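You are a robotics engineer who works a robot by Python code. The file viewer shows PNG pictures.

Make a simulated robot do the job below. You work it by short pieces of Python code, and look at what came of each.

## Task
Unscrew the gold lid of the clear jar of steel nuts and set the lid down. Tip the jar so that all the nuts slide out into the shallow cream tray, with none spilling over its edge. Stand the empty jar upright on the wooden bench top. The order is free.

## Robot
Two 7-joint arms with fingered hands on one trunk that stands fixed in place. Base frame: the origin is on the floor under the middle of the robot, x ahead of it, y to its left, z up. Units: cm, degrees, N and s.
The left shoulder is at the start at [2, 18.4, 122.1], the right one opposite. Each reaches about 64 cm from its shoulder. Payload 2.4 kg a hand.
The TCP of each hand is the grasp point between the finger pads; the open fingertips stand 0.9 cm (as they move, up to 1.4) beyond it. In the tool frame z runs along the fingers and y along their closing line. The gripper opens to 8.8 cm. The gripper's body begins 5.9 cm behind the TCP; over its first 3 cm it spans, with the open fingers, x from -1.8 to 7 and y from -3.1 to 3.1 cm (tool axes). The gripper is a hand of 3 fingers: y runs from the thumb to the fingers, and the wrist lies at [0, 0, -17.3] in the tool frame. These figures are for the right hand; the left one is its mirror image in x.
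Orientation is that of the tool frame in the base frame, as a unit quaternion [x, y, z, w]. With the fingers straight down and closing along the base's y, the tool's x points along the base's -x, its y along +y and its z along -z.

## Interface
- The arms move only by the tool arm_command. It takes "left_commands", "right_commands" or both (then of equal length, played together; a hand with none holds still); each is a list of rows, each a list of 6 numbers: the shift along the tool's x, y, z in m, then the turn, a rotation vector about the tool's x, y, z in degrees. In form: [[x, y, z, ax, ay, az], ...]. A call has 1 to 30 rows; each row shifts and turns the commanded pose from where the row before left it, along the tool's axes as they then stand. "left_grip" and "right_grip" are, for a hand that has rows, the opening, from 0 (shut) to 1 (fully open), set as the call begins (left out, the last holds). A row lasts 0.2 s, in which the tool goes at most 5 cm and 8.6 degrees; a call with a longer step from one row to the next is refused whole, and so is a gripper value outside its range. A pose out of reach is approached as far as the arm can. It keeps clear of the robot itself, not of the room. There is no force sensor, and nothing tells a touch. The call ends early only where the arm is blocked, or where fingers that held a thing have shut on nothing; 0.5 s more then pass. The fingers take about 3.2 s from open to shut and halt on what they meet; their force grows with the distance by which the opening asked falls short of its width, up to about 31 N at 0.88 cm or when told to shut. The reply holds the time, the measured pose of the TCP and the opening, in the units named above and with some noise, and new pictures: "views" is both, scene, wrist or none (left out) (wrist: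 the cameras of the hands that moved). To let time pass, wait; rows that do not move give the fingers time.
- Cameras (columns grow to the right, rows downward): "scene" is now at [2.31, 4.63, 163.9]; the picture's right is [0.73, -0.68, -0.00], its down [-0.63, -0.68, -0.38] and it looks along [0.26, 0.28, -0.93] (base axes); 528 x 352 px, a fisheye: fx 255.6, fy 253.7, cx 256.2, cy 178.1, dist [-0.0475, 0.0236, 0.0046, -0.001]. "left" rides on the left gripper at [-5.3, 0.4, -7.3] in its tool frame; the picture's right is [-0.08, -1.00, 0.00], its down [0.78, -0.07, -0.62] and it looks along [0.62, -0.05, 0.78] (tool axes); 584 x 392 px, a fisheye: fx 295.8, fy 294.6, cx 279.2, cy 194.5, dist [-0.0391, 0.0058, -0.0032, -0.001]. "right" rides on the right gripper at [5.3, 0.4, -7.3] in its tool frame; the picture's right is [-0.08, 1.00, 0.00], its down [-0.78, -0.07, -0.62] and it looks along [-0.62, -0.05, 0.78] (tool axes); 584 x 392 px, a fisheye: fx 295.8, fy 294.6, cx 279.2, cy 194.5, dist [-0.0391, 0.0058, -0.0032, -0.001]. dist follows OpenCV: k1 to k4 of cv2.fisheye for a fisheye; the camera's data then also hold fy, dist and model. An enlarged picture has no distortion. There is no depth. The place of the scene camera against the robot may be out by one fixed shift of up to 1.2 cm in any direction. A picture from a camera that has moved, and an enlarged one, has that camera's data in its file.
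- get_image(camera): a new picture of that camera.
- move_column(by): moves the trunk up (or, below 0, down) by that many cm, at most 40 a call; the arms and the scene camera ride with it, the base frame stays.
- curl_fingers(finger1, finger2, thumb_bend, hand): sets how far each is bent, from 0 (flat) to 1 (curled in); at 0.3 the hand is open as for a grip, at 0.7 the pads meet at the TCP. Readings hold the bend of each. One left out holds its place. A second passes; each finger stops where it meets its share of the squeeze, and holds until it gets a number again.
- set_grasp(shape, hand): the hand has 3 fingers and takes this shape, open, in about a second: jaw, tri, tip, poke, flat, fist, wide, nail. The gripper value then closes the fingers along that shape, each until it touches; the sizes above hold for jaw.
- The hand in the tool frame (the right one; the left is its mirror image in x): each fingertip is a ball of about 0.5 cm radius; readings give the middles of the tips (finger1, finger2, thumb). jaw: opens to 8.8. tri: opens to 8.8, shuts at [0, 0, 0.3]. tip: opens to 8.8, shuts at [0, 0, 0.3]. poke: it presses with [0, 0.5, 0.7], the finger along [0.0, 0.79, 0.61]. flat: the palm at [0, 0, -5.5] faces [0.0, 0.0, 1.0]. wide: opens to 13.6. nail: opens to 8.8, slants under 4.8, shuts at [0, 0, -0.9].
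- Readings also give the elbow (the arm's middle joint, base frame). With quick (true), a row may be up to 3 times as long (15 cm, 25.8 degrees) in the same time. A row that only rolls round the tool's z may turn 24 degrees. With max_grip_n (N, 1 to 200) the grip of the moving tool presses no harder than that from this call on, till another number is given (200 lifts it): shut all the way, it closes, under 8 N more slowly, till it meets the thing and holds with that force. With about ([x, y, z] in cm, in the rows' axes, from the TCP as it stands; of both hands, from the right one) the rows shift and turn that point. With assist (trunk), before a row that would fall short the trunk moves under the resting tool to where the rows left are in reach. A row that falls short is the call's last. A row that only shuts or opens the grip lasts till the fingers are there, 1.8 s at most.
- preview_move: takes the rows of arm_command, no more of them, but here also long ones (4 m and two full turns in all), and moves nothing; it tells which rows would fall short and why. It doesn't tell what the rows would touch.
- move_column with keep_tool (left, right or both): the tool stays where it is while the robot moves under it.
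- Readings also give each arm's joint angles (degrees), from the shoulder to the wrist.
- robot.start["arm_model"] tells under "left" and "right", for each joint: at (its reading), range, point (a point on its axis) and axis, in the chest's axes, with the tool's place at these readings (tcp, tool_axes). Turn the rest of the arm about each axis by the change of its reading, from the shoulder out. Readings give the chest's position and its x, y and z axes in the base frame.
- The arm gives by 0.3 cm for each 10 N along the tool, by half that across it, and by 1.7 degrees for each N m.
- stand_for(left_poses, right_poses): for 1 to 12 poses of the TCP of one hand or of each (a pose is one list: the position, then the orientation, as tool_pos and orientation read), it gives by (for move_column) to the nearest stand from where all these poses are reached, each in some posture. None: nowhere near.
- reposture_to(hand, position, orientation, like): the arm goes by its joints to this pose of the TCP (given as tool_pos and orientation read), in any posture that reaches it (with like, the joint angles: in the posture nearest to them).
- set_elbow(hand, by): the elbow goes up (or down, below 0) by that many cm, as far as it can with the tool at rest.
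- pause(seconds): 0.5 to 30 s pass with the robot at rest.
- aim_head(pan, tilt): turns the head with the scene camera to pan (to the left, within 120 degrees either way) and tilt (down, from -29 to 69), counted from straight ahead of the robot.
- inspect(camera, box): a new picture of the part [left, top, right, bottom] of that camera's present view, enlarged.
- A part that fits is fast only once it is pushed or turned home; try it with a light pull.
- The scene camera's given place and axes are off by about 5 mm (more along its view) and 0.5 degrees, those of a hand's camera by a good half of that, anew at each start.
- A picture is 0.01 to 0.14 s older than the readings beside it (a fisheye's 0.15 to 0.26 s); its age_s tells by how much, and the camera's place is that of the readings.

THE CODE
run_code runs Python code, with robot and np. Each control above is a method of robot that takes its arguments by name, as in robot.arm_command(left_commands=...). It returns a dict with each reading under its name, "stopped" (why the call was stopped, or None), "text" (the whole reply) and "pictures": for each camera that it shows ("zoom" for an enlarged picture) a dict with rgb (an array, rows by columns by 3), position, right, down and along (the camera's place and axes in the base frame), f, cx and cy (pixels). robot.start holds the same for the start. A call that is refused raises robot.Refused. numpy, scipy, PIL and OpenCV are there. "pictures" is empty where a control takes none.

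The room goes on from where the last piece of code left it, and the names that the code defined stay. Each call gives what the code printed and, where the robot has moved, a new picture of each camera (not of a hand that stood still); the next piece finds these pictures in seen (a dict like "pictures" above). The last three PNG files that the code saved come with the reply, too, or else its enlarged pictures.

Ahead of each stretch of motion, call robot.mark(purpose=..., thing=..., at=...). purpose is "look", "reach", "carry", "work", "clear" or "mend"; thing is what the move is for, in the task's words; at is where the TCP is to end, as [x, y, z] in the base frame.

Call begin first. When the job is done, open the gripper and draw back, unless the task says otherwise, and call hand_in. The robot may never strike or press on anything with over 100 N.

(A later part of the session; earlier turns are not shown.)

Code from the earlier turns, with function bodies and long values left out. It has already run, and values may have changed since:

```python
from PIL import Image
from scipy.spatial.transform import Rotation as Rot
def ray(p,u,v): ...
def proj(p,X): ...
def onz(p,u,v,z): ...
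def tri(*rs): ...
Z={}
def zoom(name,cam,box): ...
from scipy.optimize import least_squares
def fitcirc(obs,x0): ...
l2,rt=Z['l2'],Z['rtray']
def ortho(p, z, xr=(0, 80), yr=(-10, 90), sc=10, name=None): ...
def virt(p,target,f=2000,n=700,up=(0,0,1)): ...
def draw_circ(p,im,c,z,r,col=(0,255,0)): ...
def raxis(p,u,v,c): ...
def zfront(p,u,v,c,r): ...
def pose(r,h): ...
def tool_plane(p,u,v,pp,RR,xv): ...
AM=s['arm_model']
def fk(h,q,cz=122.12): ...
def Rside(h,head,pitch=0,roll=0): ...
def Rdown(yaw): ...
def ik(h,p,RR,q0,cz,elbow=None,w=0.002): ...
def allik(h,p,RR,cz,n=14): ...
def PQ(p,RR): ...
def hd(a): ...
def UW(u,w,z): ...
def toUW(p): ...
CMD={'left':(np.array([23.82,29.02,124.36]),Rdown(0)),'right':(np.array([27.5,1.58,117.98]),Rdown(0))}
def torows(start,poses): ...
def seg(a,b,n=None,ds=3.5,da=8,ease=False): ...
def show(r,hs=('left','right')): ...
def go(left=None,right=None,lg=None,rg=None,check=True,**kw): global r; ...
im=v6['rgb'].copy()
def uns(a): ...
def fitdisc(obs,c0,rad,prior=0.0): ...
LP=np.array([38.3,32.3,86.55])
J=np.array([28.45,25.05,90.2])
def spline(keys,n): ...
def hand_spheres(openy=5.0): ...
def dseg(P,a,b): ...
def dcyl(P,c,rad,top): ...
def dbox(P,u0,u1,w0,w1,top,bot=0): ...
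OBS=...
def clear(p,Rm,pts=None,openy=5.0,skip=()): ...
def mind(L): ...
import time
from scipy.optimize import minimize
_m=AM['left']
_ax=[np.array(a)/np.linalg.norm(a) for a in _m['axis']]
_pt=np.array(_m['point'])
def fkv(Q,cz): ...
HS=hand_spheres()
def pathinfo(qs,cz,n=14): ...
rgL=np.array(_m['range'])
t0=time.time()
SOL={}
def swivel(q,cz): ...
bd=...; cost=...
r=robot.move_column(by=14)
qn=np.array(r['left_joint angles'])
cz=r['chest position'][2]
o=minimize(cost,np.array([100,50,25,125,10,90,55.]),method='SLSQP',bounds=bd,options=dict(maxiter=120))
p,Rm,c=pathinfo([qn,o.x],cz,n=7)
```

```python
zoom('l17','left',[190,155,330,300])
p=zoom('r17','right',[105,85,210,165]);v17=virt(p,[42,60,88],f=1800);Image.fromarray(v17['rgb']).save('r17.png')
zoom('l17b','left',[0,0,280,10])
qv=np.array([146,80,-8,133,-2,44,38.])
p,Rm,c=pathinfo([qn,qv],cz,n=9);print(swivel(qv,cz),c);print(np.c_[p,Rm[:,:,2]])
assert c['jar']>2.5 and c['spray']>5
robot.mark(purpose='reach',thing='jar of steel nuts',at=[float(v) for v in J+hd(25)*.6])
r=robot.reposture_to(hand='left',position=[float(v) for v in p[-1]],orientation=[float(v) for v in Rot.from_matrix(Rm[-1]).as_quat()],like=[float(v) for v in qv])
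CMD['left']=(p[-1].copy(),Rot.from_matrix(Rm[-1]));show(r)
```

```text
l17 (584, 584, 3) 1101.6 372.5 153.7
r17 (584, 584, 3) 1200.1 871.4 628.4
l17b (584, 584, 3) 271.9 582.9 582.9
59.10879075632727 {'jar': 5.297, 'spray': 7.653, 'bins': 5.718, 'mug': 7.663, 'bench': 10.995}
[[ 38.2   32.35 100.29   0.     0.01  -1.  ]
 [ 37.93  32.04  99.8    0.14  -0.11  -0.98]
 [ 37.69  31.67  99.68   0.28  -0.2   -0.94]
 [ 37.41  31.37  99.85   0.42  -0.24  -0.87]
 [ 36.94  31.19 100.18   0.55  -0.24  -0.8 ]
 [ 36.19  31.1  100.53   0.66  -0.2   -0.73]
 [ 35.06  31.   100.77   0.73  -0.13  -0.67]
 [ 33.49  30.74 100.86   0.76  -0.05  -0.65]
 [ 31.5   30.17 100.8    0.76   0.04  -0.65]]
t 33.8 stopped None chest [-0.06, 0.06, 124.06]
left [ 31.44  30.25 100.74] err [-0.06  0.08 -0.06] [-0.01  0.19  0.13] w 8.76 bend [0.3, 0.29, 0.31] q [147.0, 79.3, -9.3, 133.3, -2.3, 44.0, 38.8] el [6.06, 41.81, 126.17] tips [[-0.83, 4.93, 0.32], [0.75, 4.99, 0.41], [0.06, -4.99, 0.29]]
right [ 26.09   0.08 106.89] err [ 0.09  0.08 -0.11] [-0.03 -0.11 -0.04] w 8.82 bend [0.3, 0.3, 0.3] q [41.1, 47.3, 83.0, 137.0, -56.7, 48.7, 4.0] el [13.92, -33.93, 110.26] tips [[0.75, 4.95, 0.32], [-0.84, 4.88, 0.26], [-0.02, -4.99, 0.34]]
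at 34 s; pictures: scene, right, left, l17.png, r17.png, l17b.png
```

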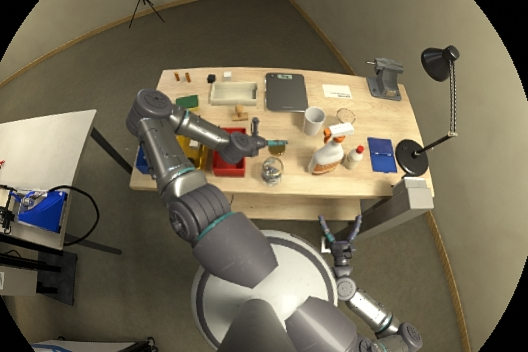

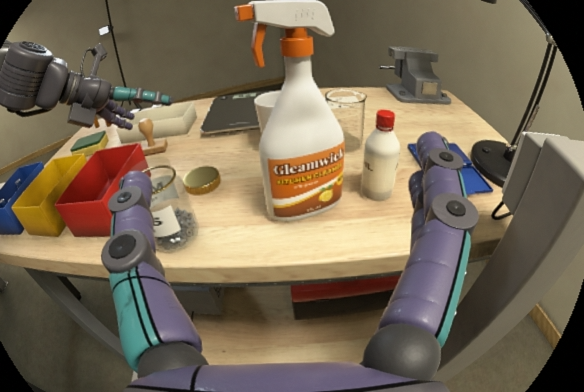

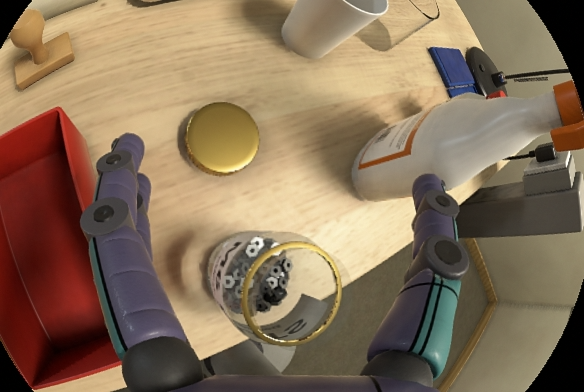

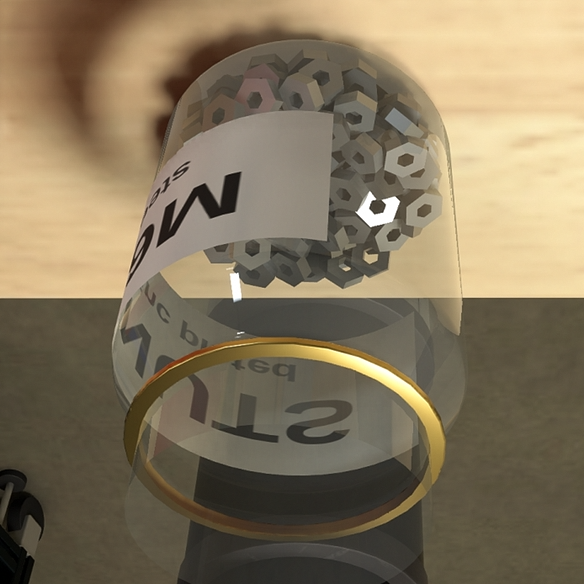

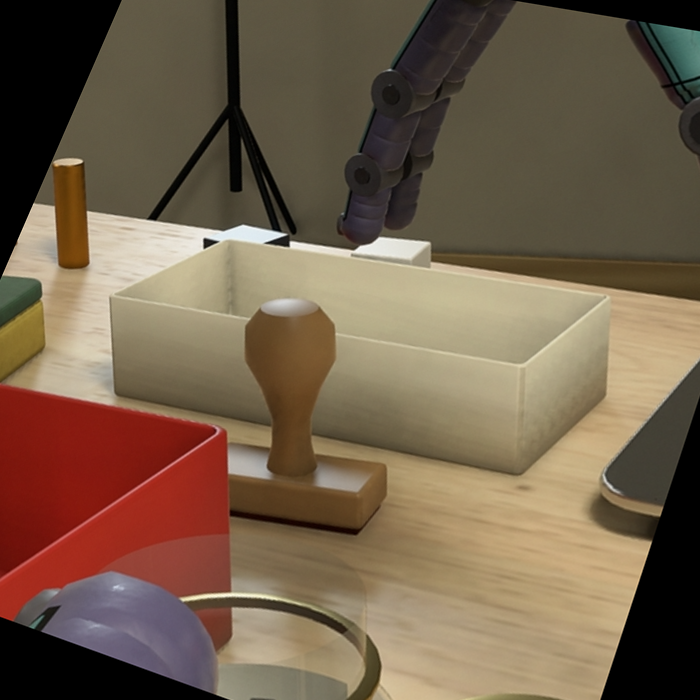

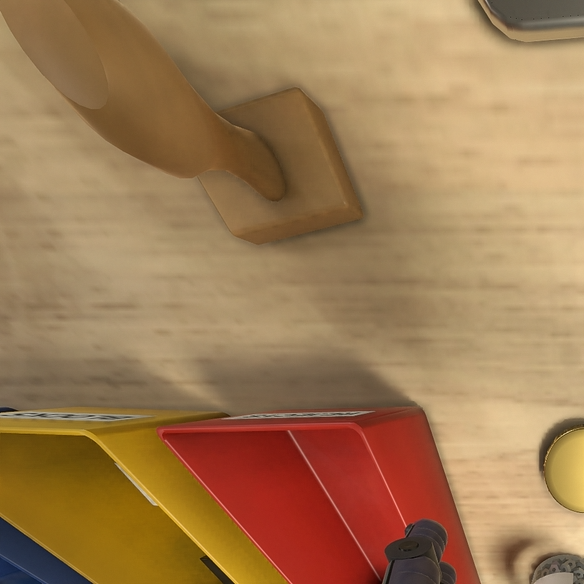

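```python
zoom('s18','scene',[195,58,275,128])
zoom('l18','left',[225,225,360,360])
p=zoom('l18b','left',[0,0,240,10])
```

```text
s18 (528, 528, 3) 1511.8 405.9 817.0
l18 (584, 584, 3) 1048.1 234.2 -109.2
l18b (584, 584, 3) 293.9 630.2 630.2
at 34 s; pictures: s18.png, l18.png, l18b.png
```

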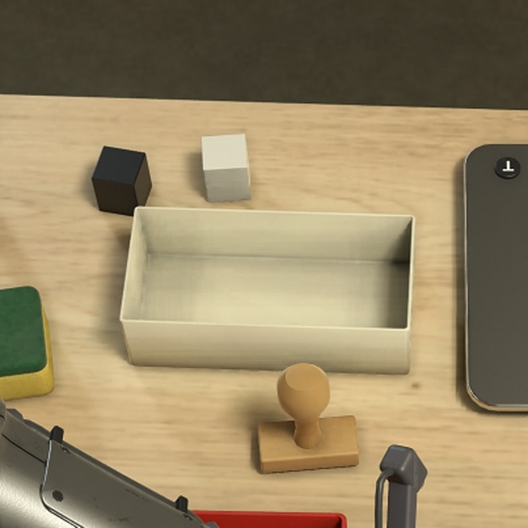

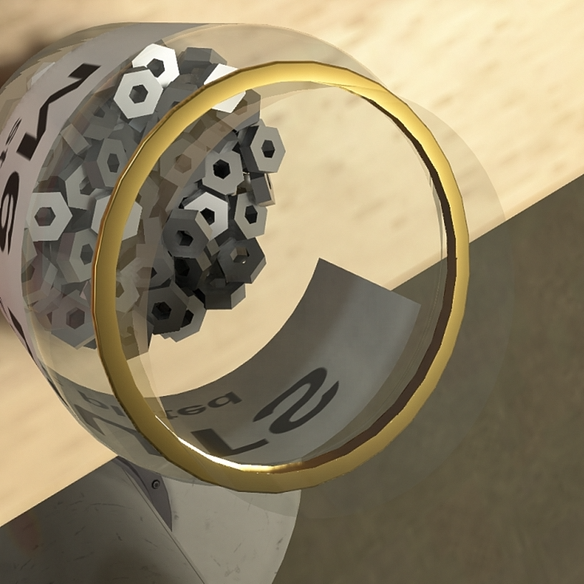

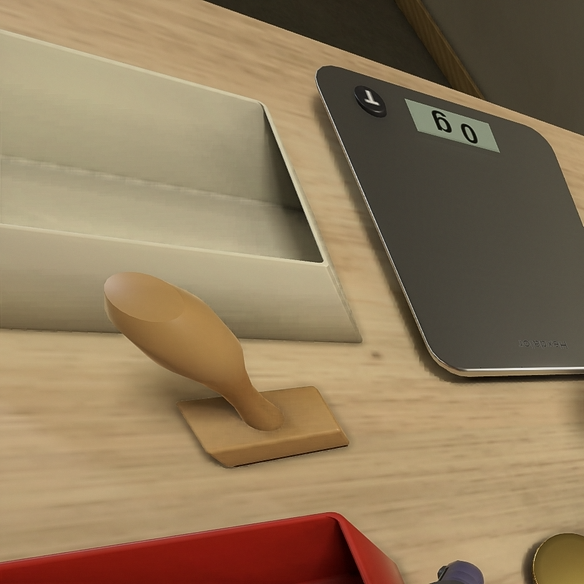

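```python
s18,l18b=Z['s18'],Z['l18b']
for n,rs in [('NR',[ray(s18,409,330),ray(l18b,327,265),ray(v17,522,365),ray(l2,313,63)]),('FR',[ray(s18,414,215),ray(l18b,263,102),ray(v17,609,296)]),
 ('NL',[ray(s18,121,319),ray(v17,111,296),ray(l2,250,275)]),('FL',[ray(s18,136,207),ray(v17,228,240),ray(l2,131,163)]),('NRbot',[ray(s18,408,373),ray(l18b,361,340),ray(v17,521,473),ray(l2,348,105)]),('stamp',[ray(s18,303,376),ray(l18b,145,297),ray(v17,291,306)])]:
    X,e=tri(*rs);print(n,X,toUW(X),e,'scene only',toUW(rs[0][0]+rs[0][1]*(X[2]-rs[0][0][2])/rs[0][1][2]))
print(fitcirc([(Z['l17'],[(123,436),(446,442),(285,338),(285,540)]),(Z['l18'],[(93,290),(469,250),(290,61),(270,492)])],[28.4,25,94.4,3]))
for uv in [(0,298),(584,298)]:print('edge',toUW(onz(Z['l17'],*uv,85.4)))
```

```text
NR [45.65 51.23 89.83] [-3.94 68.5  89.83] [0.07, 0.39, 0.17, 0.26] scene only [-3.95 68.59 89.83]
FR [52.24 58.01 89.75] [-4.08 77.96 89.75] [0.1, 0.29, 0.23] scene only [-3.99 77.93 89.75]
NL [32.99 63.88 89.96] [-21.84  68.5   89.96] [0.16, 0.07, 0.17] scene only [-21.99  68.64  89.96]
FL [39.45 70.25 89.99] [-21.78  77.57  89.99] [0.22, 0.1, 0.22] scene only [-22.    77.67  89.99]
NRbot [45.64 51.21 85.63] [-3.94 68.48 85.63] [0.14, 0.37, 0.23, 0.26] scene only [-4.01 68.64 85.63]
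stamp [36.81 51.03 93.07] [-10.06  62.11  93.07] [0.16, 0.4, 0.24] scene only [-9.97 62.27 93.07]
(array([28.  , 24.71, 94.15,  3.15]), np.float64(0.130664577117233))
edge [-6.61 32.45 85.4 ]
edge [10.13 32.47 85.4 ]
at 34 s; pictures: none, as the robot has not moved
```

```python
for p_,pts in [(Z['l17'],[(123,436),(446,442),(285,338),(285,540)]),(Z['l18'],[(93,290),(469,250),(290,61),(270,492)])]:
    A=np.array([onz(p_,u,v,94.4)[:2] for u,v in pts]);print(least_squares(lambda x:np.hypot(*(A-x[:2]).T)-x[2],[28,25,3]).x)
J=np.array([28.25,24.95,89.8]);HL=25
def bez(P,n):
    from math import comb
    P=np.array(P,float);k=len(P)-1
    return [sum(comb(k,i)*t**i*(1-t)**(k-i)*P[i] for i in range(k+1)) for t in np.arange(1,n+1)/n]
pre=J-hd(HL)*5+[0,0,1.0]
n=13
ps=bez([CMD['left'][0],[26,25.5,101.5],J-hd(HL)*7.5+[0,0,9],pre],n)
rv=(CMD['left'][1].inv()*Rside('left',HL)).as_rotvec()
app=[(p,CMD['left'][1]*Rot.from_rotvec(rv*min(1,(i+1)/9))) for i,p in enumerate(ps)]
print(mind([clear(p,RR.as_matrix()) for p,RR in app]))
for p,RR in app: wr=p-RR.apply([0,0,17.3]);print(p,wr,np.linalg.norm(wr-[2,18.4,124.1]).round(1))
g=(J+hd(HL)*.7,Rside('left',HL))
print(robot.preview_move(left_commands=torows(CMD['left'],app+[g]))['text'])
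up=np.array([0,0,17])
rest=[g,(g[0]+[0,0,12],g[1]),(UW(-6,55,101)+up*.7,Rside('left',40)),(UW(-20,73,100)+up,Rside('left',48,10,30)),(UW(-21,73,96)+up,Rside('left',48,12,95)),(UW(-17,74,96)+up,Rside('left',48,12,170))]
print(robot.preview_move(left_commands=torows(CMD['left'],app+rest))['text'])
```

```text
[28.28 24.82  3.12]
[27.98 24.94  3.07]
{'jar': 2.3, 'spray': 9.3, 'bins': 2.0, 'bench': 3.7, 'stamp': 16.9, 'mug': 17.7, 'tray': 24.7}
[ 30.25  29.11 100.9 ] [ 16.42  27.47 111.16] 21.4
[ 29.05  28.09 100.88] [ 14.65  25.5  110.1 ] 20.2
[ 27.92  27.13 100.72] [ 13.04  23.64 108.82] 19.6
[ 26.87  26.24 100.43] [ 11.6   21.91 107.32] 19.7
[25.91 25.42 99.99] [ 10.36  20.33 105.6 ] 20.4
[25.07 24.69 99.41] [  9.33  18.91 103.68] 21.7
[24.36 24.05 98.68] [  8.54  17.67 101.56] 23.5
[23.79 23.52 97.79] [ 7.99 16.63 99.24] 25.6
[23.39 23.11 96.73] [ 7.71 15.8  96.73] 28.1
[23.17 22.82 95.52] [ 7.49 15.51 95.52] 29.2
[23.14 22.67 94.12] [ 7.46 15.36 94.12] 30.6
[23.31 22.68 92.55] [ 7.63 15.36 92.55] 32.2
[23.72 22.84 90.8 ] [ 8.04 15.53 90.8 ] 34.0
every row is in reach
left fingertips at the last pose, as now bent (base frame): [[27.1, 29.8, 90.6], [27.1, 30.0, 89.0], [31.3, 20.9, 89.8]]
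every row is in reach
left fingertips at the last pose, as now bent (base frame): [[44.2, 61.3, 113.0], [44.3, 61.7, 114.6], [36.7, 67.7, 112.1]]
at 34 s; pictures: scene
```

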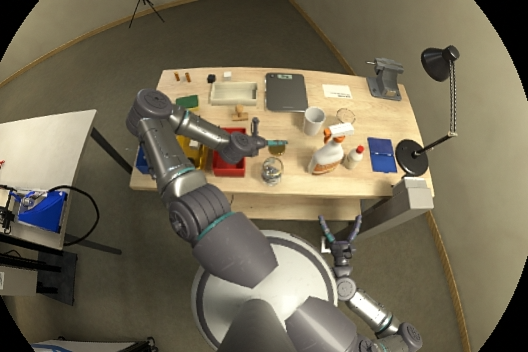

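```python
n=16;ang=np.degrees(np.linalg.norm(rv));k=max(9,int(np.ceil(ang/7.5)))
ps=bez([CMD['left'][0],CMD['left'][0]+[-1,-1.5,0],[24.5,23.7,101.5],J-hd(HL)*7+[0,0,6],pre],n)
app=[(p,CMD['left'][1]*Rot.from_rotvec(rv*min(1,(i+1)/k))) for i,p in enumerate(ps)]
c=mind([clear(p,RR.as_matrix()) for p,RR in app]);print(ang,c,min(np.linalg.norm(p-RR.apply([0,0,17.3])-[2,18.4,124.1]) for p,RR in app))
assert c['jar']>1.8 and c['bins']>1.7
go(left=app)
p=zoom('l19','left',[110,0,450,250]);v19=virt(p,[J[0],J[1],90.5],f=600);im=v19['rgb'].copy()
for z,rr in [(94.4,3.07),(92.4,3.62),(85.7,3.55)]: draw_circ(v19,im,J,z,rr)
Image.fromarray(im).save('l19.png')
```

```text
47.876289759850295 {'jar': 1.8, 'spray': 9.1, 'bins': 2.0, 'bench': 3.7, 'stamp': 16.0, 'mug': 16.7, 'tray': 23.7} 20.960190633103576
Traceback (most recent call last):
  File "code39", line 6, in <module>
    assert c['jar']>1.8 and c['bins']>1.7
           ^^^^^^^^^^^^^^^^^^^^^^^^^^^^^^
AssertionError
at 34 s; pictures: none, as the robot has not moved
```

```python
ps=bez([CMD['left'][0],CMD['left'][0]+[-1,-1.5,0.6],[24,23.5,102],J-hd(HL)*7.5+[0,0,6],pre],n)
app=[(p,CMD['left'][1]*Rot.from_rotvec(rv*min(1,(i+1)/k))) for i,p in enumerate(ps)]
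c=mind([clear(p,RR.as_matrix()) for p,RR in app]);print(c)
assert c['jar']>1.7 and c['bins']>1.7
go(left=app)
p=zoom('l19','left',[110,0,450,250]);v19=virt(p,[J[0],J[1],90.5],f=600);im=v19['rgb'].copy()
for z,rr in [(94.4,3.07),(92.4,3.62),(85.7,3.55)]: draw_circ(v19,im,J,z,rr)
Image.fromarray(im).save('l19.png')
```

```text
{'jar': 2.2, 'spray': 9.1, 'bins': 2.0, 'bench': 3.7, 'stamp': 16.1, 'mug': 16.7, 'tray': 23.7}
t 37.4 stopped None chest [0.15, -0.1, 124.18]
left [23.66 22.81 90.69] err [-0.06 -0.03 -0.11] [0.01 0.24 0.05] w 8.76 bend [0.3, 0.29, 0.31] q [9.9, 42.0, 90.5, 98.5, -67.7, 104.9, 34.2] el [5.36, 32.57, 104.96] tips [[-0.83, 4.93, 0.32], [0.75, 4.99, 0.41], [0.06, -4.99, 0.29]]
l19 (584, 584, 3) 351.1 289.9 421.3
at 37 s; pictures: scene, left, l19.png
```

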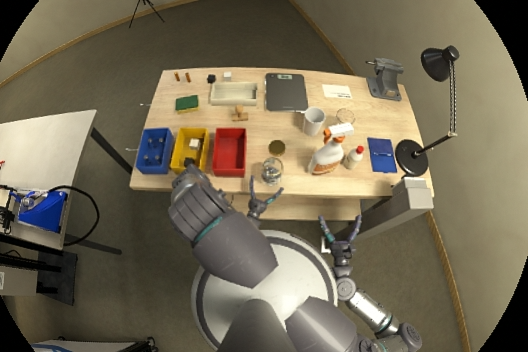

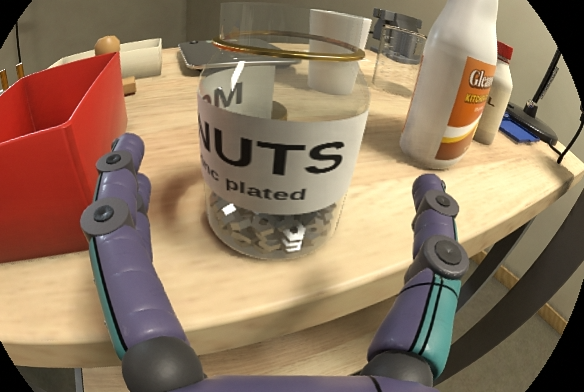

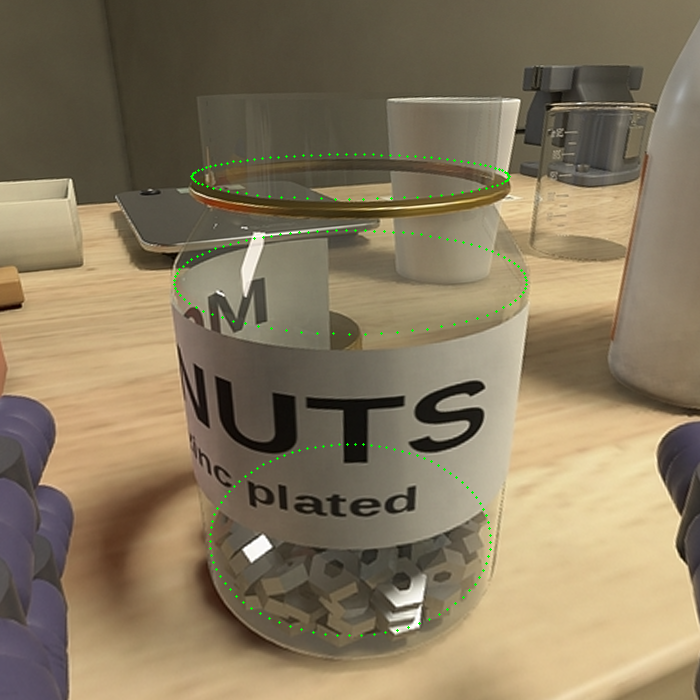

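```python
GJ=(np.array([J[0],J[1],89.7])+hd(HL)*1.0,Rside('left',HL))
go(left=seg(CMD['left'],GJ,n=6,ease=True))
go(left=[GJ],lg=0,check=False)
zoom('s20','scene',[240,140,300,215])
p=zoom('l20','left',[90,0,470,330])
```

```text
t 38.8 stopped None chest [0.15, -0.1, 124.18]
left [29.14 25.37 89.69] err [-0.02 -0.   -0.01] [0.01 0.24 0.05] w 8.76 bend [0.3, 0.29, 0.31] q [16.5, 42.4, 92.7, 90.1, -61.3, 95.6, 39.3] el [7.8, 32.65, 105.52] tips [[-0.83, 4.93, 0.32], [0.75, 4.99, 0.41], [0.06, -4.99, 0.29]]
t 40.7 stopped None chest [0.16, -0.1, 124.18]
left [29.13 25.34 89.68] err [-0.03 -0.03 -0.02] [-0.16  0.16  0.04] w 6.17 bend [0.42, 0.42, 0.42] q [16.5, 42.4, 92.7, 90.2, -61.3, 95.6, 39.3] el [7.8, 32.65, 105.52] tips [[-0.76, 3.73, 0.34], [0.79, 3.68, 0.33], [0.01, -3.41, 0.19]]
s20 (528, 528, 3) 1751.9 166.7 267.9
l20 (584, 584, 3) 297.4 289.9 351.2
at 41 s; pictures: scene, left, s20.png, l20.png
```

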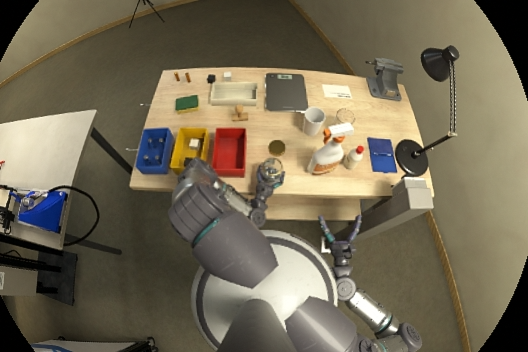

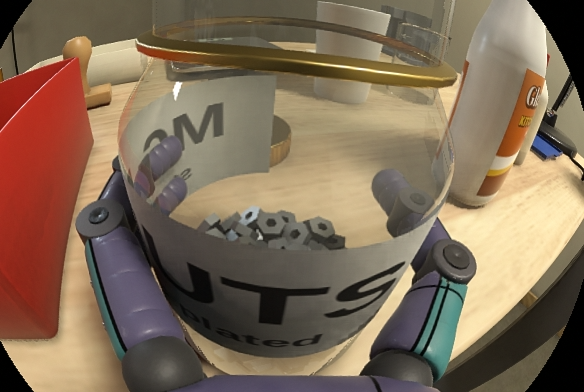

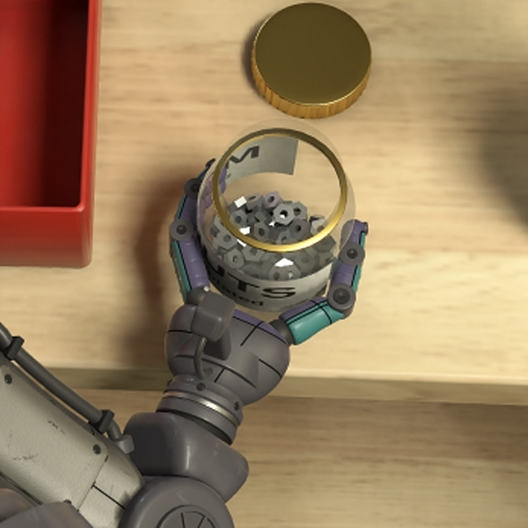

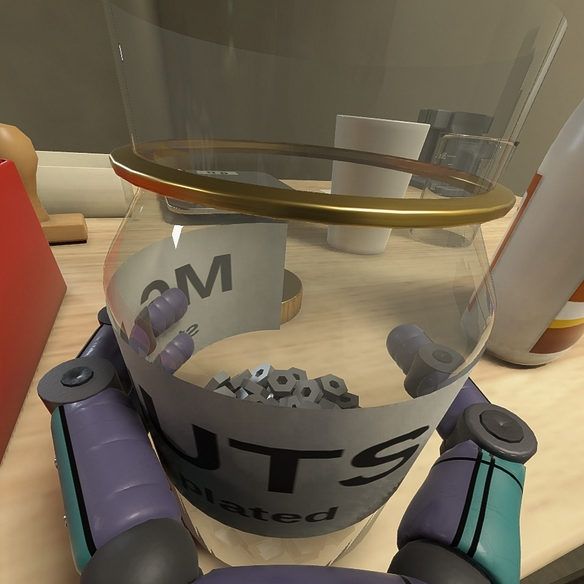

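```python
pp,RR=pose(r,'left')
for uv in [(110,157),(516,200),(330,212),(300,152),(105,290),(496,300)]:
    o,d=ray(Z['l20'],*uv);print(uv,RR.inv().apply(o-pp),RR.inv().apply(d))
def jar_axis(p,uvl,uvr,rad):
    pp,RR=pose(r,'left');o=RR.inv().apply(p['position']-pp);a=[]
    for uv in (uvl,uvr):
        d=RR.inv().apply(ray(p,*uv)[1]);a.append((np.arctan2(d[1],d[2]),d[0]/np.hypot(d[1],d[2])))
    m=(a[0][0]+a[1][0])/2;h=abs(a[0][0]-a[1][0])/2;D=rad/np.sin(h)
    return np.array([o[0]+D*np.cos(h)*(a[0][1]+a[1][1])/2,o[1]+D*np.sin(m),o[2]+D*np.cos(m)])
print('ring',jar_axis(Z['l20'],(110,157),(516,200),3.07),'body',jar_axis(Z['l20'],(105,290),(496,315),3.6))
robot.mark(purpose='carry',thing='jar of steel nuts',at=[float(v) for v in UW(-20.5,74,97)])
a=GJ[0];mid=UW(-15,61,100.5)
ps=[a+[0,0,.3],a+[0,0,1.1]]+bez([a+[0,0,1.1],a+[0,0,7],a+[1,0,13],a+[3,3,12],mid+[0,-6,0],mid],20)
car=[(p,Rside('left',HL+(48-HL)*np.clip((i-4)/16,0,1))) for i,p in enumerate(ps)]
JT=np.array([0,0,-1.2])
def jar_pts():
    t=np.linspace(0,2*np.pi,24,endpoint=False)
    return np.concatenate([np.c_[np.full(24,x),rr*np.cos(t),rr*np.sin(t)] for x,rr in [(4.2,3.6),(2,3.6),(0,3.6),(-2.9,3.6),(-4.6,3.1),(-6.3,2.8)]])+JT
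def jclear(p,RR,skip=('jar',)):
    Pn=p+RR.apply(jar_pts());return {k:float(f(Pn).min()) for k,f in OBS.items() if k not in skip}
c1=mind([clear(p,RR.as_matrix(),openy=4,skip=('jar',)) for p,RR in car]);c2=mind([jclear(p,RR) for p,RR in car]);print(c1,c2)
assert min(c1['bins'],c2['bins'],c2['stamp'])>1.5
go(left=car)
p=zoom('l21','left',[90,0,470,330])
```

```text
(110, 157) [-5.46  0.56 -7.4 ] [0.12 0.44 0.89]
(516, 200) [-5.46  0.56 -7.4 ] [ 0.12 -0.57  0.81]
(330, 212) [-5.46  0.56 -7.4 ] [ 0.22 -0.14  0.97]
(300, 152) [-5.46  0.56 -7.4 ] [ 0.08 -0.04  1.  ]
(105, 290) [-5.46  0.56 -7.4 ] [0.43 0.48 0.76]
(496, 300) [-5.46  0.56 -7.4 ] [ 0.35 -0.6   0.72]
ring [-4.84  0.1  -1.44] body [-3.31  0.13 -1.37]
{'spray': 8.6, 'bins': 2.8, 'bench': 1.0, 'stamp': 6.2, 'mug': 14.9, 'tray': 11.3} {'spray': 9.7, 'bins': 3.7, 'bench': 0.3, 'stamp': 2.8, 'mug': 14.9, 'tray': 8.0}
t 45.6 stopped None chest [0.16, -0.06, 124.19]
left [ 32.46  53.79 100.31] err [-0.07  0.05 -0.19] [-0.06 -0.15 -0.07] w 6.04 bend [0.42, 0.42, 0.43] q [27.3, 76.2, 104.0, 83.8, -35.8, 70.0, 52.7] el [6.03, 40.84, 117.32] tips [[-0.76, 3.73, 0.34], [0.79, 3.68, 0.33], [0.01, -3.41, 0.19]]
l21 (584, 584, 3) 297.4 289.9 351.2
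at 46 s; pictures: scene, left, l21.png
```

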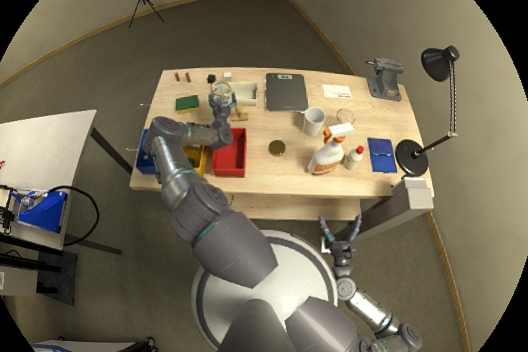

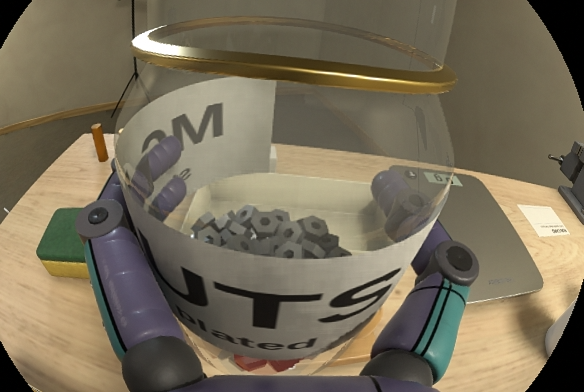

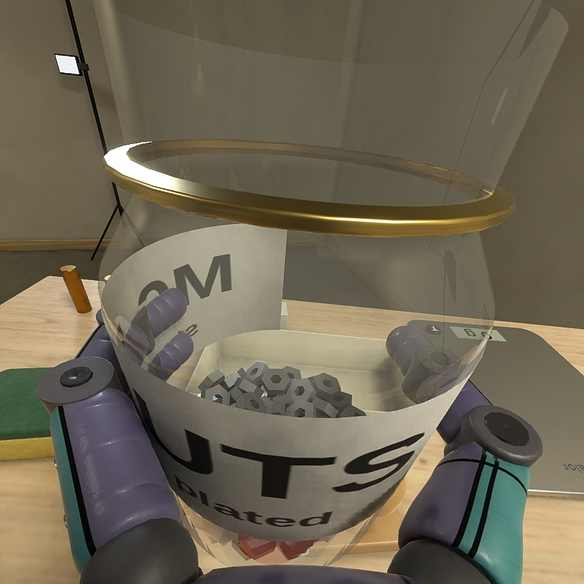

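```python
print('ring',jar_axis(Z['l21'],(104,160),(516,203),3.07))
r=robot.move_column(by=-16,keep_tool='left');CMD['right']=(CMD['right'][0]-[0,0,16],CMD['right'][1]);show(r)
cz=r['chest position'][2];qn=np.array(r['left_joint angles'])
JT=np.array([0,0.15,-1.45])
def pour_pose(roll,lu,lz,lw=73.2,pitch=10,head=48):
    RR=Rside('left',head,pitch,roll);t=np.linspace(0,2*np.pi,720)
    rim=RR.apply(np.c_[np.full(720,-6.35),2.7*np.cos(t),2.7*np.sin(t)]+JT);lo=rim[rim[:,2].argmin()]
    side=RR.apply(JT+[-6.35,-2.7,0]);cen=rim.mean(0)
    ref=UW(toUW(side)[0],toUW(cen)[1]+0.2,lo[2])
    return (UW(lu,lw,lz)-ref,RR)
for roll,lu,lz in [(70,-15.3,95.8),(80,-15.3,94.7),(90,-15.3,93.4),(100,-15.3,92.3),(110,-15.3,91.2),(120,-15.3,90.5),(130,-15.4,90.1),(140,-15.7,90),(150,-16,90),(160,-16.3,90.1),(170,-16.5,90.2)]:
    p,RR=pour_pose(roll,lu,lz);q,e,E=ik('left',p,RR,qn-[0,0,0,0,0,0,roll],cz);f=fk('left',q,cz)
    c=clear(*f,openy=4,skip=('jar','spray','mug','bench'));print(roll,toUW(p),q.round(0),round(e,2),E,{k:round(v,1) for k,v in c.items()},'jar-tray',round(jclear(p,RR)['tray'],1))
```

```text
ring [-4.82  0.11 -1.53]
t 48.6 stopped None chest [0.09, 0.14, 108.23]
left [ 32.54  53.82 100.48] err [ 0.01  0.08 -0.02] [ 0.02 -0.18  0.01] w 6.04 bend [0.42, 0.42, 0.43] q [32.7, 102.1, 119.2, 111.1, -15.7, 64.2, 32.9] el [1.78, 41.99, 111.0] tips [[-0.76, 3.73, 0.34], [0.79, 3.68, 0.33], [0.01, -3.41, 0.19]]
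right [26.12 -0.03 90.89] err [ 0.12 -0.03 -0.11] [-0.1  -0.14 -0.12] w 8.82 bend [0.3, 0.3, 0.3] q [40.9, 47.4, 83.1, 136.9, -57.1, 48.5, 4.2] el [13.45, -34.53, 94.47] tips [[0.75, 4.95, 0.32], [-0.84, 4.88, 0.26], [-0.02, -4.99, 0.34]]
70 [-22.21  73.71  95.81] [ 50.  77. 117.  46. -14.  15. -51.] 0.0 [  8.55  41.23 104.27] {'bins': 2.1, 'stamp': 6.8, 'tray': 1.4} jar-tray 2.4
80 [-22.07  73.88  95.88] [ 51.  76. 116.  45. -13.  15. -62.] 0.0 [  8.82  41.14 104.22] {'bins': 2.3, 'stamp': 6.5, 'tray': 1.2} jar-tray 2.8
90 [-21.74  74.07  95.7 ] [ 52.  75. 116.  44. -13.  14. -72.] 0.0 [  9.24  40.98 104.04] {'bins': 2.2, 'stamp': 5.5, 'tray': 1.0} jar-tray 2.6
100 [-21.21  74.26  95.65] [ 53.  74. 115.  43. -13.  15. -83.] 0.0 [  9.67  40.81 103.92] {'bins': 2.3, 'stamp': 4.6, 'tray': 1.0} jar-tray 2.1
110 [-20.5   74.46  95.49] [ 55.  73. 114.  42. -12.  15. -94.] 0.0 [ 10.19  40.59 103.74] {'bins': 2.3, 'stamp': 3.8, 'tray': 1.0} jar-tray 1.2
120 [-19.64  74.66  95.6 ] [  56.   72.  114.   42.  -11.   16. -106.] 0.0 [ 10.66  40.4  103.71] {'bins': 2.4, 'stamp': 3.3, 'tray': 1.5} jar-tray 0.5
130 [-18.75  74.85  95.84] [  58.   71.  113.   42.   -8.   17. -119.] 0.01 [ 11.11  40.22 103.74] {'bins': 2.6, 'stamp': 3.1, 'tray': 2.1} jar-tray 0.2
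140 [-17.96  75.03  96.22] [  60.   70.  112.   42.   -6.   18. -132.] 0.01 [ 11.51  40.07 103.83] {'bins': 3.0, 'stamp': 3.0, 'tray': 2.1} jar-tray 0.1
150 [-17.1   75.19  96.5 ] [  61.   69.  112.   42.   -4.   19. -145.] 0.01 [ 11.94  39.89 103.87] {'bins': 3.2, 'stamp': 3.0, 'tray': 1.8} jar-tray 0.1
160 [-16.21  75.33  96.7 ] [  62.   68.  112.   42.   -3.   20. -157.] 0.01 [ 12.4   39.67 103.86] {'bins': 3.4, 'stamp': 2.7, 'tray': 1.5} jar-tray 0.2
170 [-15.23  75.44  96.74] [  63.   66.  112.   41.   -3.   21. -168.] 0.01 [ 12.92  39.39 103.78] {'bins': 3.4, 'stamp': 2.2, 'tray': 1.2} jar-tray 0.3
at 49 s; pictures: scene, right, left
```

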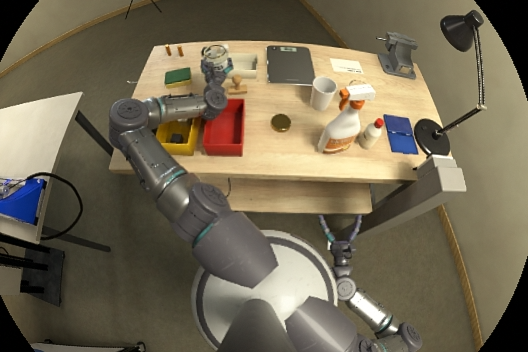

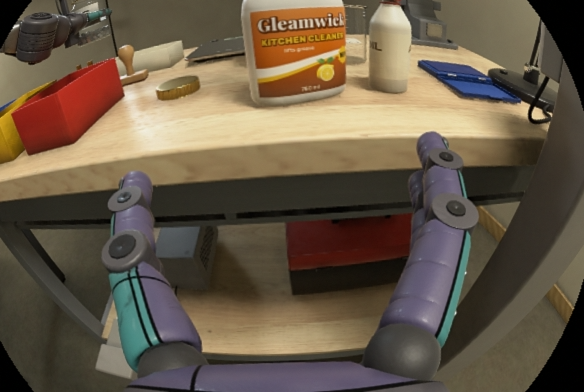

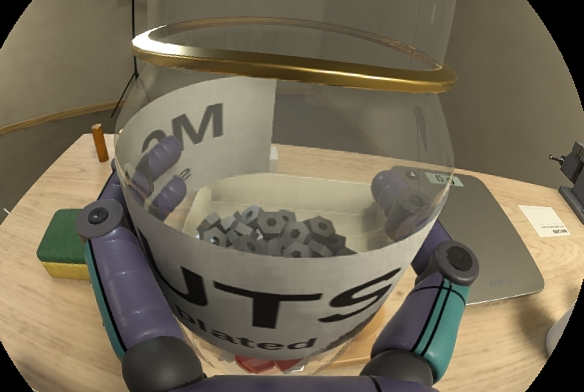

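```python
from scipy.interpolate import PchipInterpolator
PK=np.array([(70,-15.3,95.9),(80,-15.3,94.7),(90,-15.3,93.5),(100,-15.3,92.3),(110,-15.3,91.3),(120,-15.3,90.6),(130,-15.4,90.2),(140,-15.7,90.1),(150,-16,90.1),(160,-16.3,90.2),(170,-16.5,90.3),(176,-16.6,90.4)])
PI=PchipInterpolator(PK[:,0],PK[:,1:])
def PP(a): return pour_pose(a,*PI(a))
a=CMD['left'][0];e=PP(75)[0];n=16
ps=bez([a,a+(e-a)*[.15,.15,0],e+[0,0,4.5],e+[0,0,1],e],n)
ent=[(p,Rside('left',48,10*min(1,(i+1)/10),75*((i+1)/n)**1.35)) for i,p in enumerate(ps)]
print(mind([clear(p,RR.as_matrix(),openy=4,skip=('jar',)) for p,RR in ent]),mind([jclear(p,RR) for p,RR in ent]))
t=robot.preview_move(left_commands=torows(CMD['left'],ent+[PP(a) for a in range(85,176,10)]))['text'];print(t)
assert 'every row' in t
go(left=ent)
zoom('s22','scene',[185,25,270,110])
p=zoom('l22','left',[0,0,584,392])
p=zoom('r22','right',[80,0,200,100]);v22=virt(p,[41,61,92],f=1500);Image.fromarray(v22['rgb']).save('r22.png')
```

```text
{'spray': 25.0, 'bins': 2.3, 'bench': 5.7, 'stamp': 5.4, 'mug': 22.6, 'tray': 1.3} {'spray': 32.1, 'bins': 5.1, 'bench': 6.2, 'stamp': 2.7, 'mug': 24.1, 'tray': 2.6}
every row is in reach
left fingertips at the last pose, as now bent (base frame): [[45.8, 61.5, 96.3], [45.9, 61.8, 97.9], [40.5, 66.2, 96.5]]
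t 52.4 stopped None chest [0.1, 0.15, 108.22]
left [36.35 67.93 95.96] err [-0.16  0.07  0.06] [-0.05  0.16  0.16] w 5.98 bend [0.42, 0.42, 0.43] q [48.1, 77.2, 120.3, 46.7, -11.1, 15.2, -59.6] el [8.32, 41.55, 104.13] tips [[-0.76, 3.73, 0.34], [0.79, 3.68, 0.33], [0.01, -3.41, 0.19]]
s22 (528, 528, 3) 1170.0 423.4 851.2
l22 (584, 584, 3) 136.1 291.8 291.8
r22 (584, 584, 3) 755.5 800.5 814.0
at 53 s; pictures: scene, right, left, s22.png, l22.png, r22.png
```

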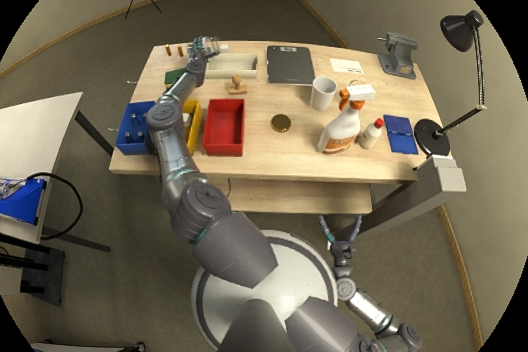

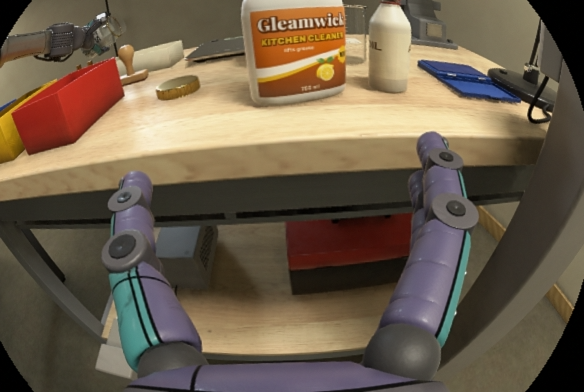

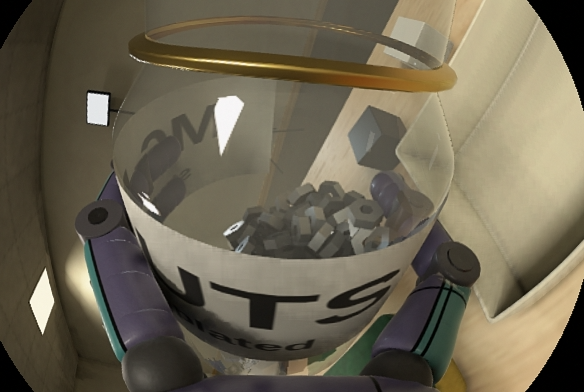

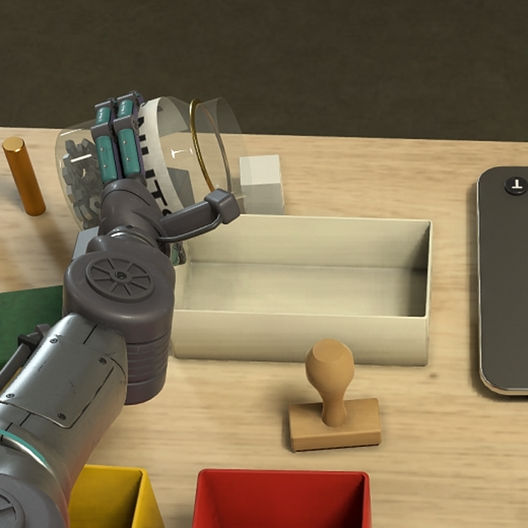

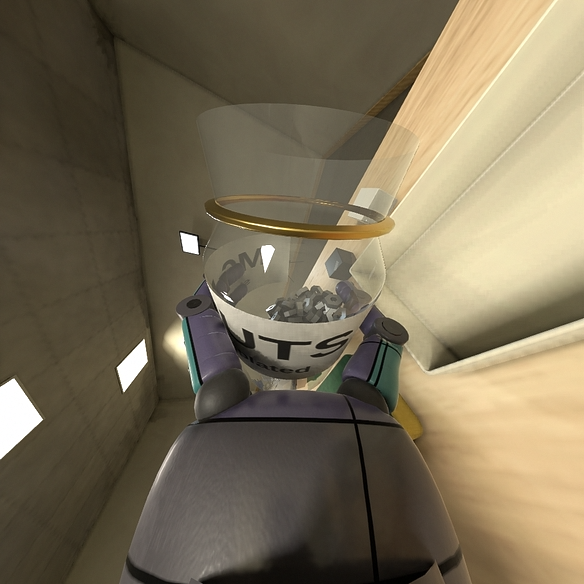

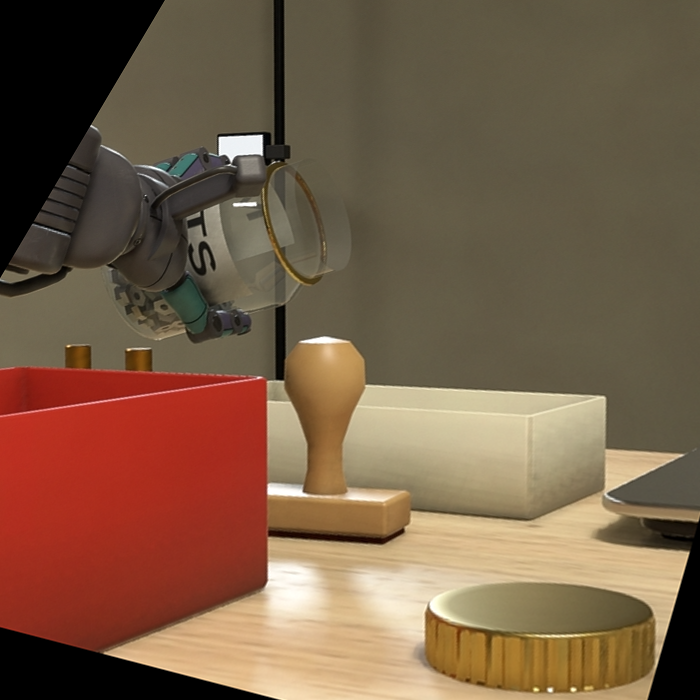

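```python
NL=toUW(onz(seen['left'],491,322,89.9));FL=toUW(onz(seen['left'],396,151,89.9));print(NL,FL)
print(toUW(tri(ray(seen['left'],491,322),ray(s18,121,319),ray(v17,111,296))[0]),toUW(tri(ray(seen['left'],396,151),ray(s18,136,207),ray(v17,228,240))[0]))
X,e=tri(ray(Z['s22'],211,150),ray(v22,296,223));pp,RR=pose(r,'left');print('ring',toUW(X),e,toUW(pp+RR.apply(JT+[-4.8,0,0])))
assert abs((NL[1]+FL[1])/2-73.1)<0.6
robot.mark(purpose='work',thing='jar of steel nuts',at=[float(v) for v in PP(165)[0]])
go(left=[PP(a) for a in [79,84,89,94,98,102,105,108,111,113.5,116,118,120]])
zoom('s23','scene',[185,25,270,110])
p=zoom('l23','left',[0,0,584,392])
p=zoom('r23','right',[80,0,200,100]);v22=virt(p,[41,61,92],f=1500);Image.fromarray(v22['rgb']).save('r23.png')
```

```text
[-21.46  68.05  89.9 ] [-21.43  76.57  89.9 ]
[-21.61  68.18  90.16] [-21.69  77.2   90.  ]
ring [-17.83  73.5   97.94] [0.01, 0.01] [-17.67  72.8   97.56]
Traceback (most recent call last):
  File "code45", line 5, in <module>
    assert abs((NL[1]+FL[1])/2-73.1)<0.6
           ^^^^^^^^^^^^^^^^^^^^^^^^^^^^^
AssertionError
at 53 s; pictures: none, as the robot has not moved
```

```python
def PP(a): return pour_pose(a,*PI(a),lw=72.65)
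robot.mark(purpose='work',thing='jar of steel nuts',at=[float(v) for v in PP(165)[0]])
go(left=[PP(a) for a in [79,84,89,94,98,102,105,108,111,113.5,116,118,120]])
def looks(k):
    zoom('s%d'%k,'scene',[185,25,270,110])
    zoom('l%d'%k,'left',[0,0,584,392])
    p=zoom('r%d'%k,'right',[80,0,200,100]);v=virt(p,[41,61,92],f=1500);Image.fromarray(v['rgb']).save('r%d.png'%k);Z['v%d'%k]=v
looks(23)
```

```text
t 56.1 stopped None chest [0.09, 0.15, 108.22]
left [38.45 66.42 95.69] err [-0.07  0.13 -0.01] [0.17 0.1  0.  ] w 5.94 bend [0.42, 0.42, 0.43] q [61.4, 75.1, 102.6, 47.0, -10.8, 19.0, -99.8] el [9.96, 40.84, 104.47] tips [[-0.76, 3.73, 0.34], [0.79, 3.68, 0.33], [0.01, -3.41, 0.19]]
s23 (528, 528, 3) 1170.0 423.4 851.2
l23 (584, 584, 3) 136.1 291.8 291.8
r23 (584, 584, 3) 755.5 800.5 814.0
at 57 s; pictures: scene, left, s23.png, l23.png, r23.png
```

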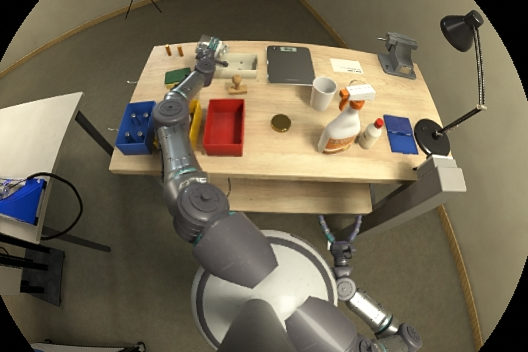

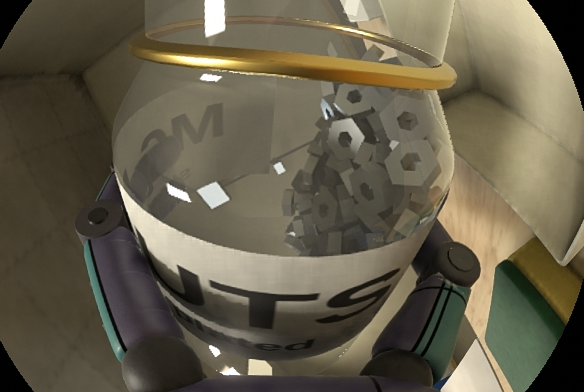

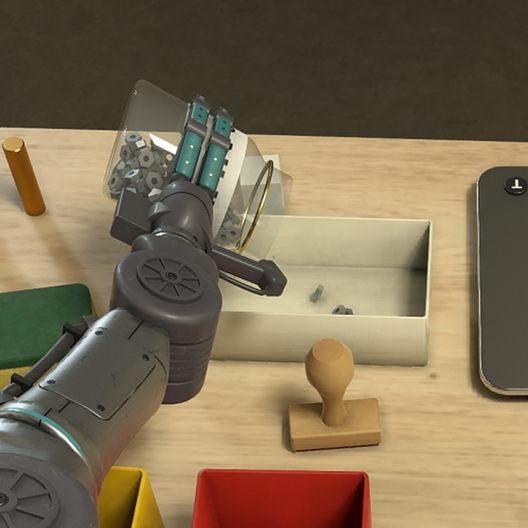

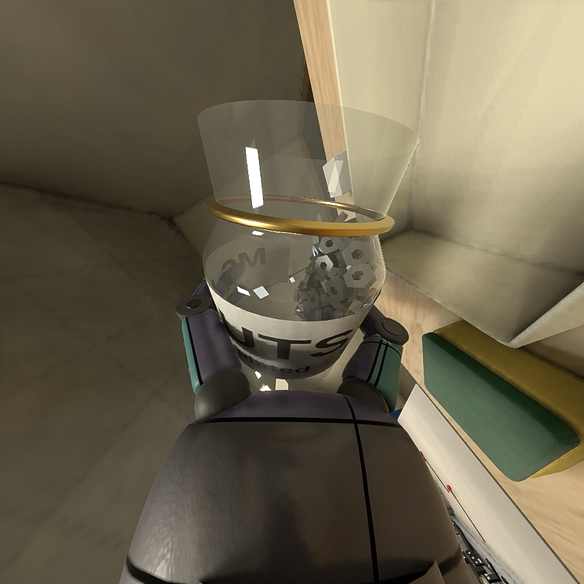

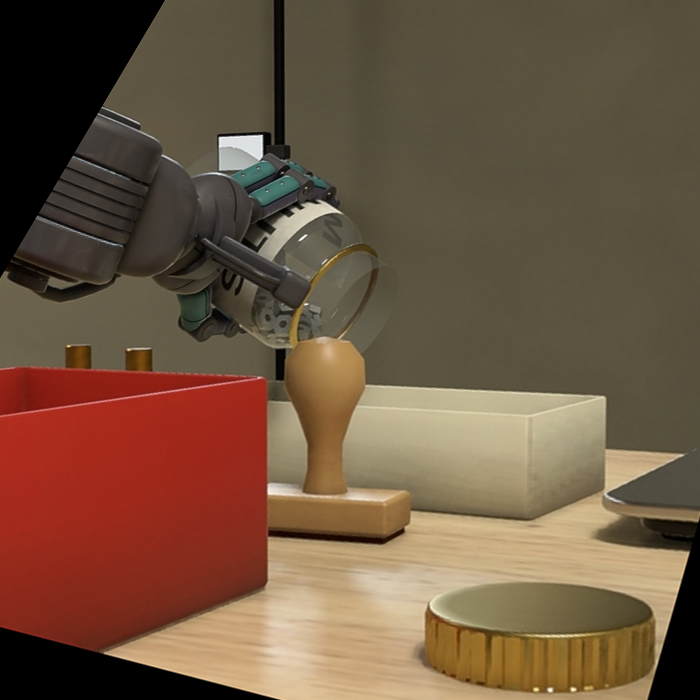

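```python
go(left=[PP(a) for a in np.r_[np.arange(121,136.1,1),np.arange(137.5,152.6,1.5)]])
looks(24)
```

```text
t 64.8 stopped None chest [0.09, 0.13, 108.22]
left [40.88 64.63 96.61] err [ 0.01 -0.12 -0.04] [0.17 0.22 0.14] w 5.94 bend [0.41, 0.41, 0.43] q [73.6, 72.2, 88.2, 47.6, -5.2, 22.7, -134.0] el [11.44, 40.46, 105.37] tips [[-0.76, 3.73, 0.34], [0.79, 3.68, 0.33], [0.04, -3.22, 0.07]]
s24 (528, 528, 3) 1170.0 423.4 851.2
l24 (584, 584, 3) 136.1 291.8 291.8
r24 (584, 584, 3) 755.5 800.5 814.0
at 65 s; pictures: scene, left, s24.png, l24.png, r24.png
```

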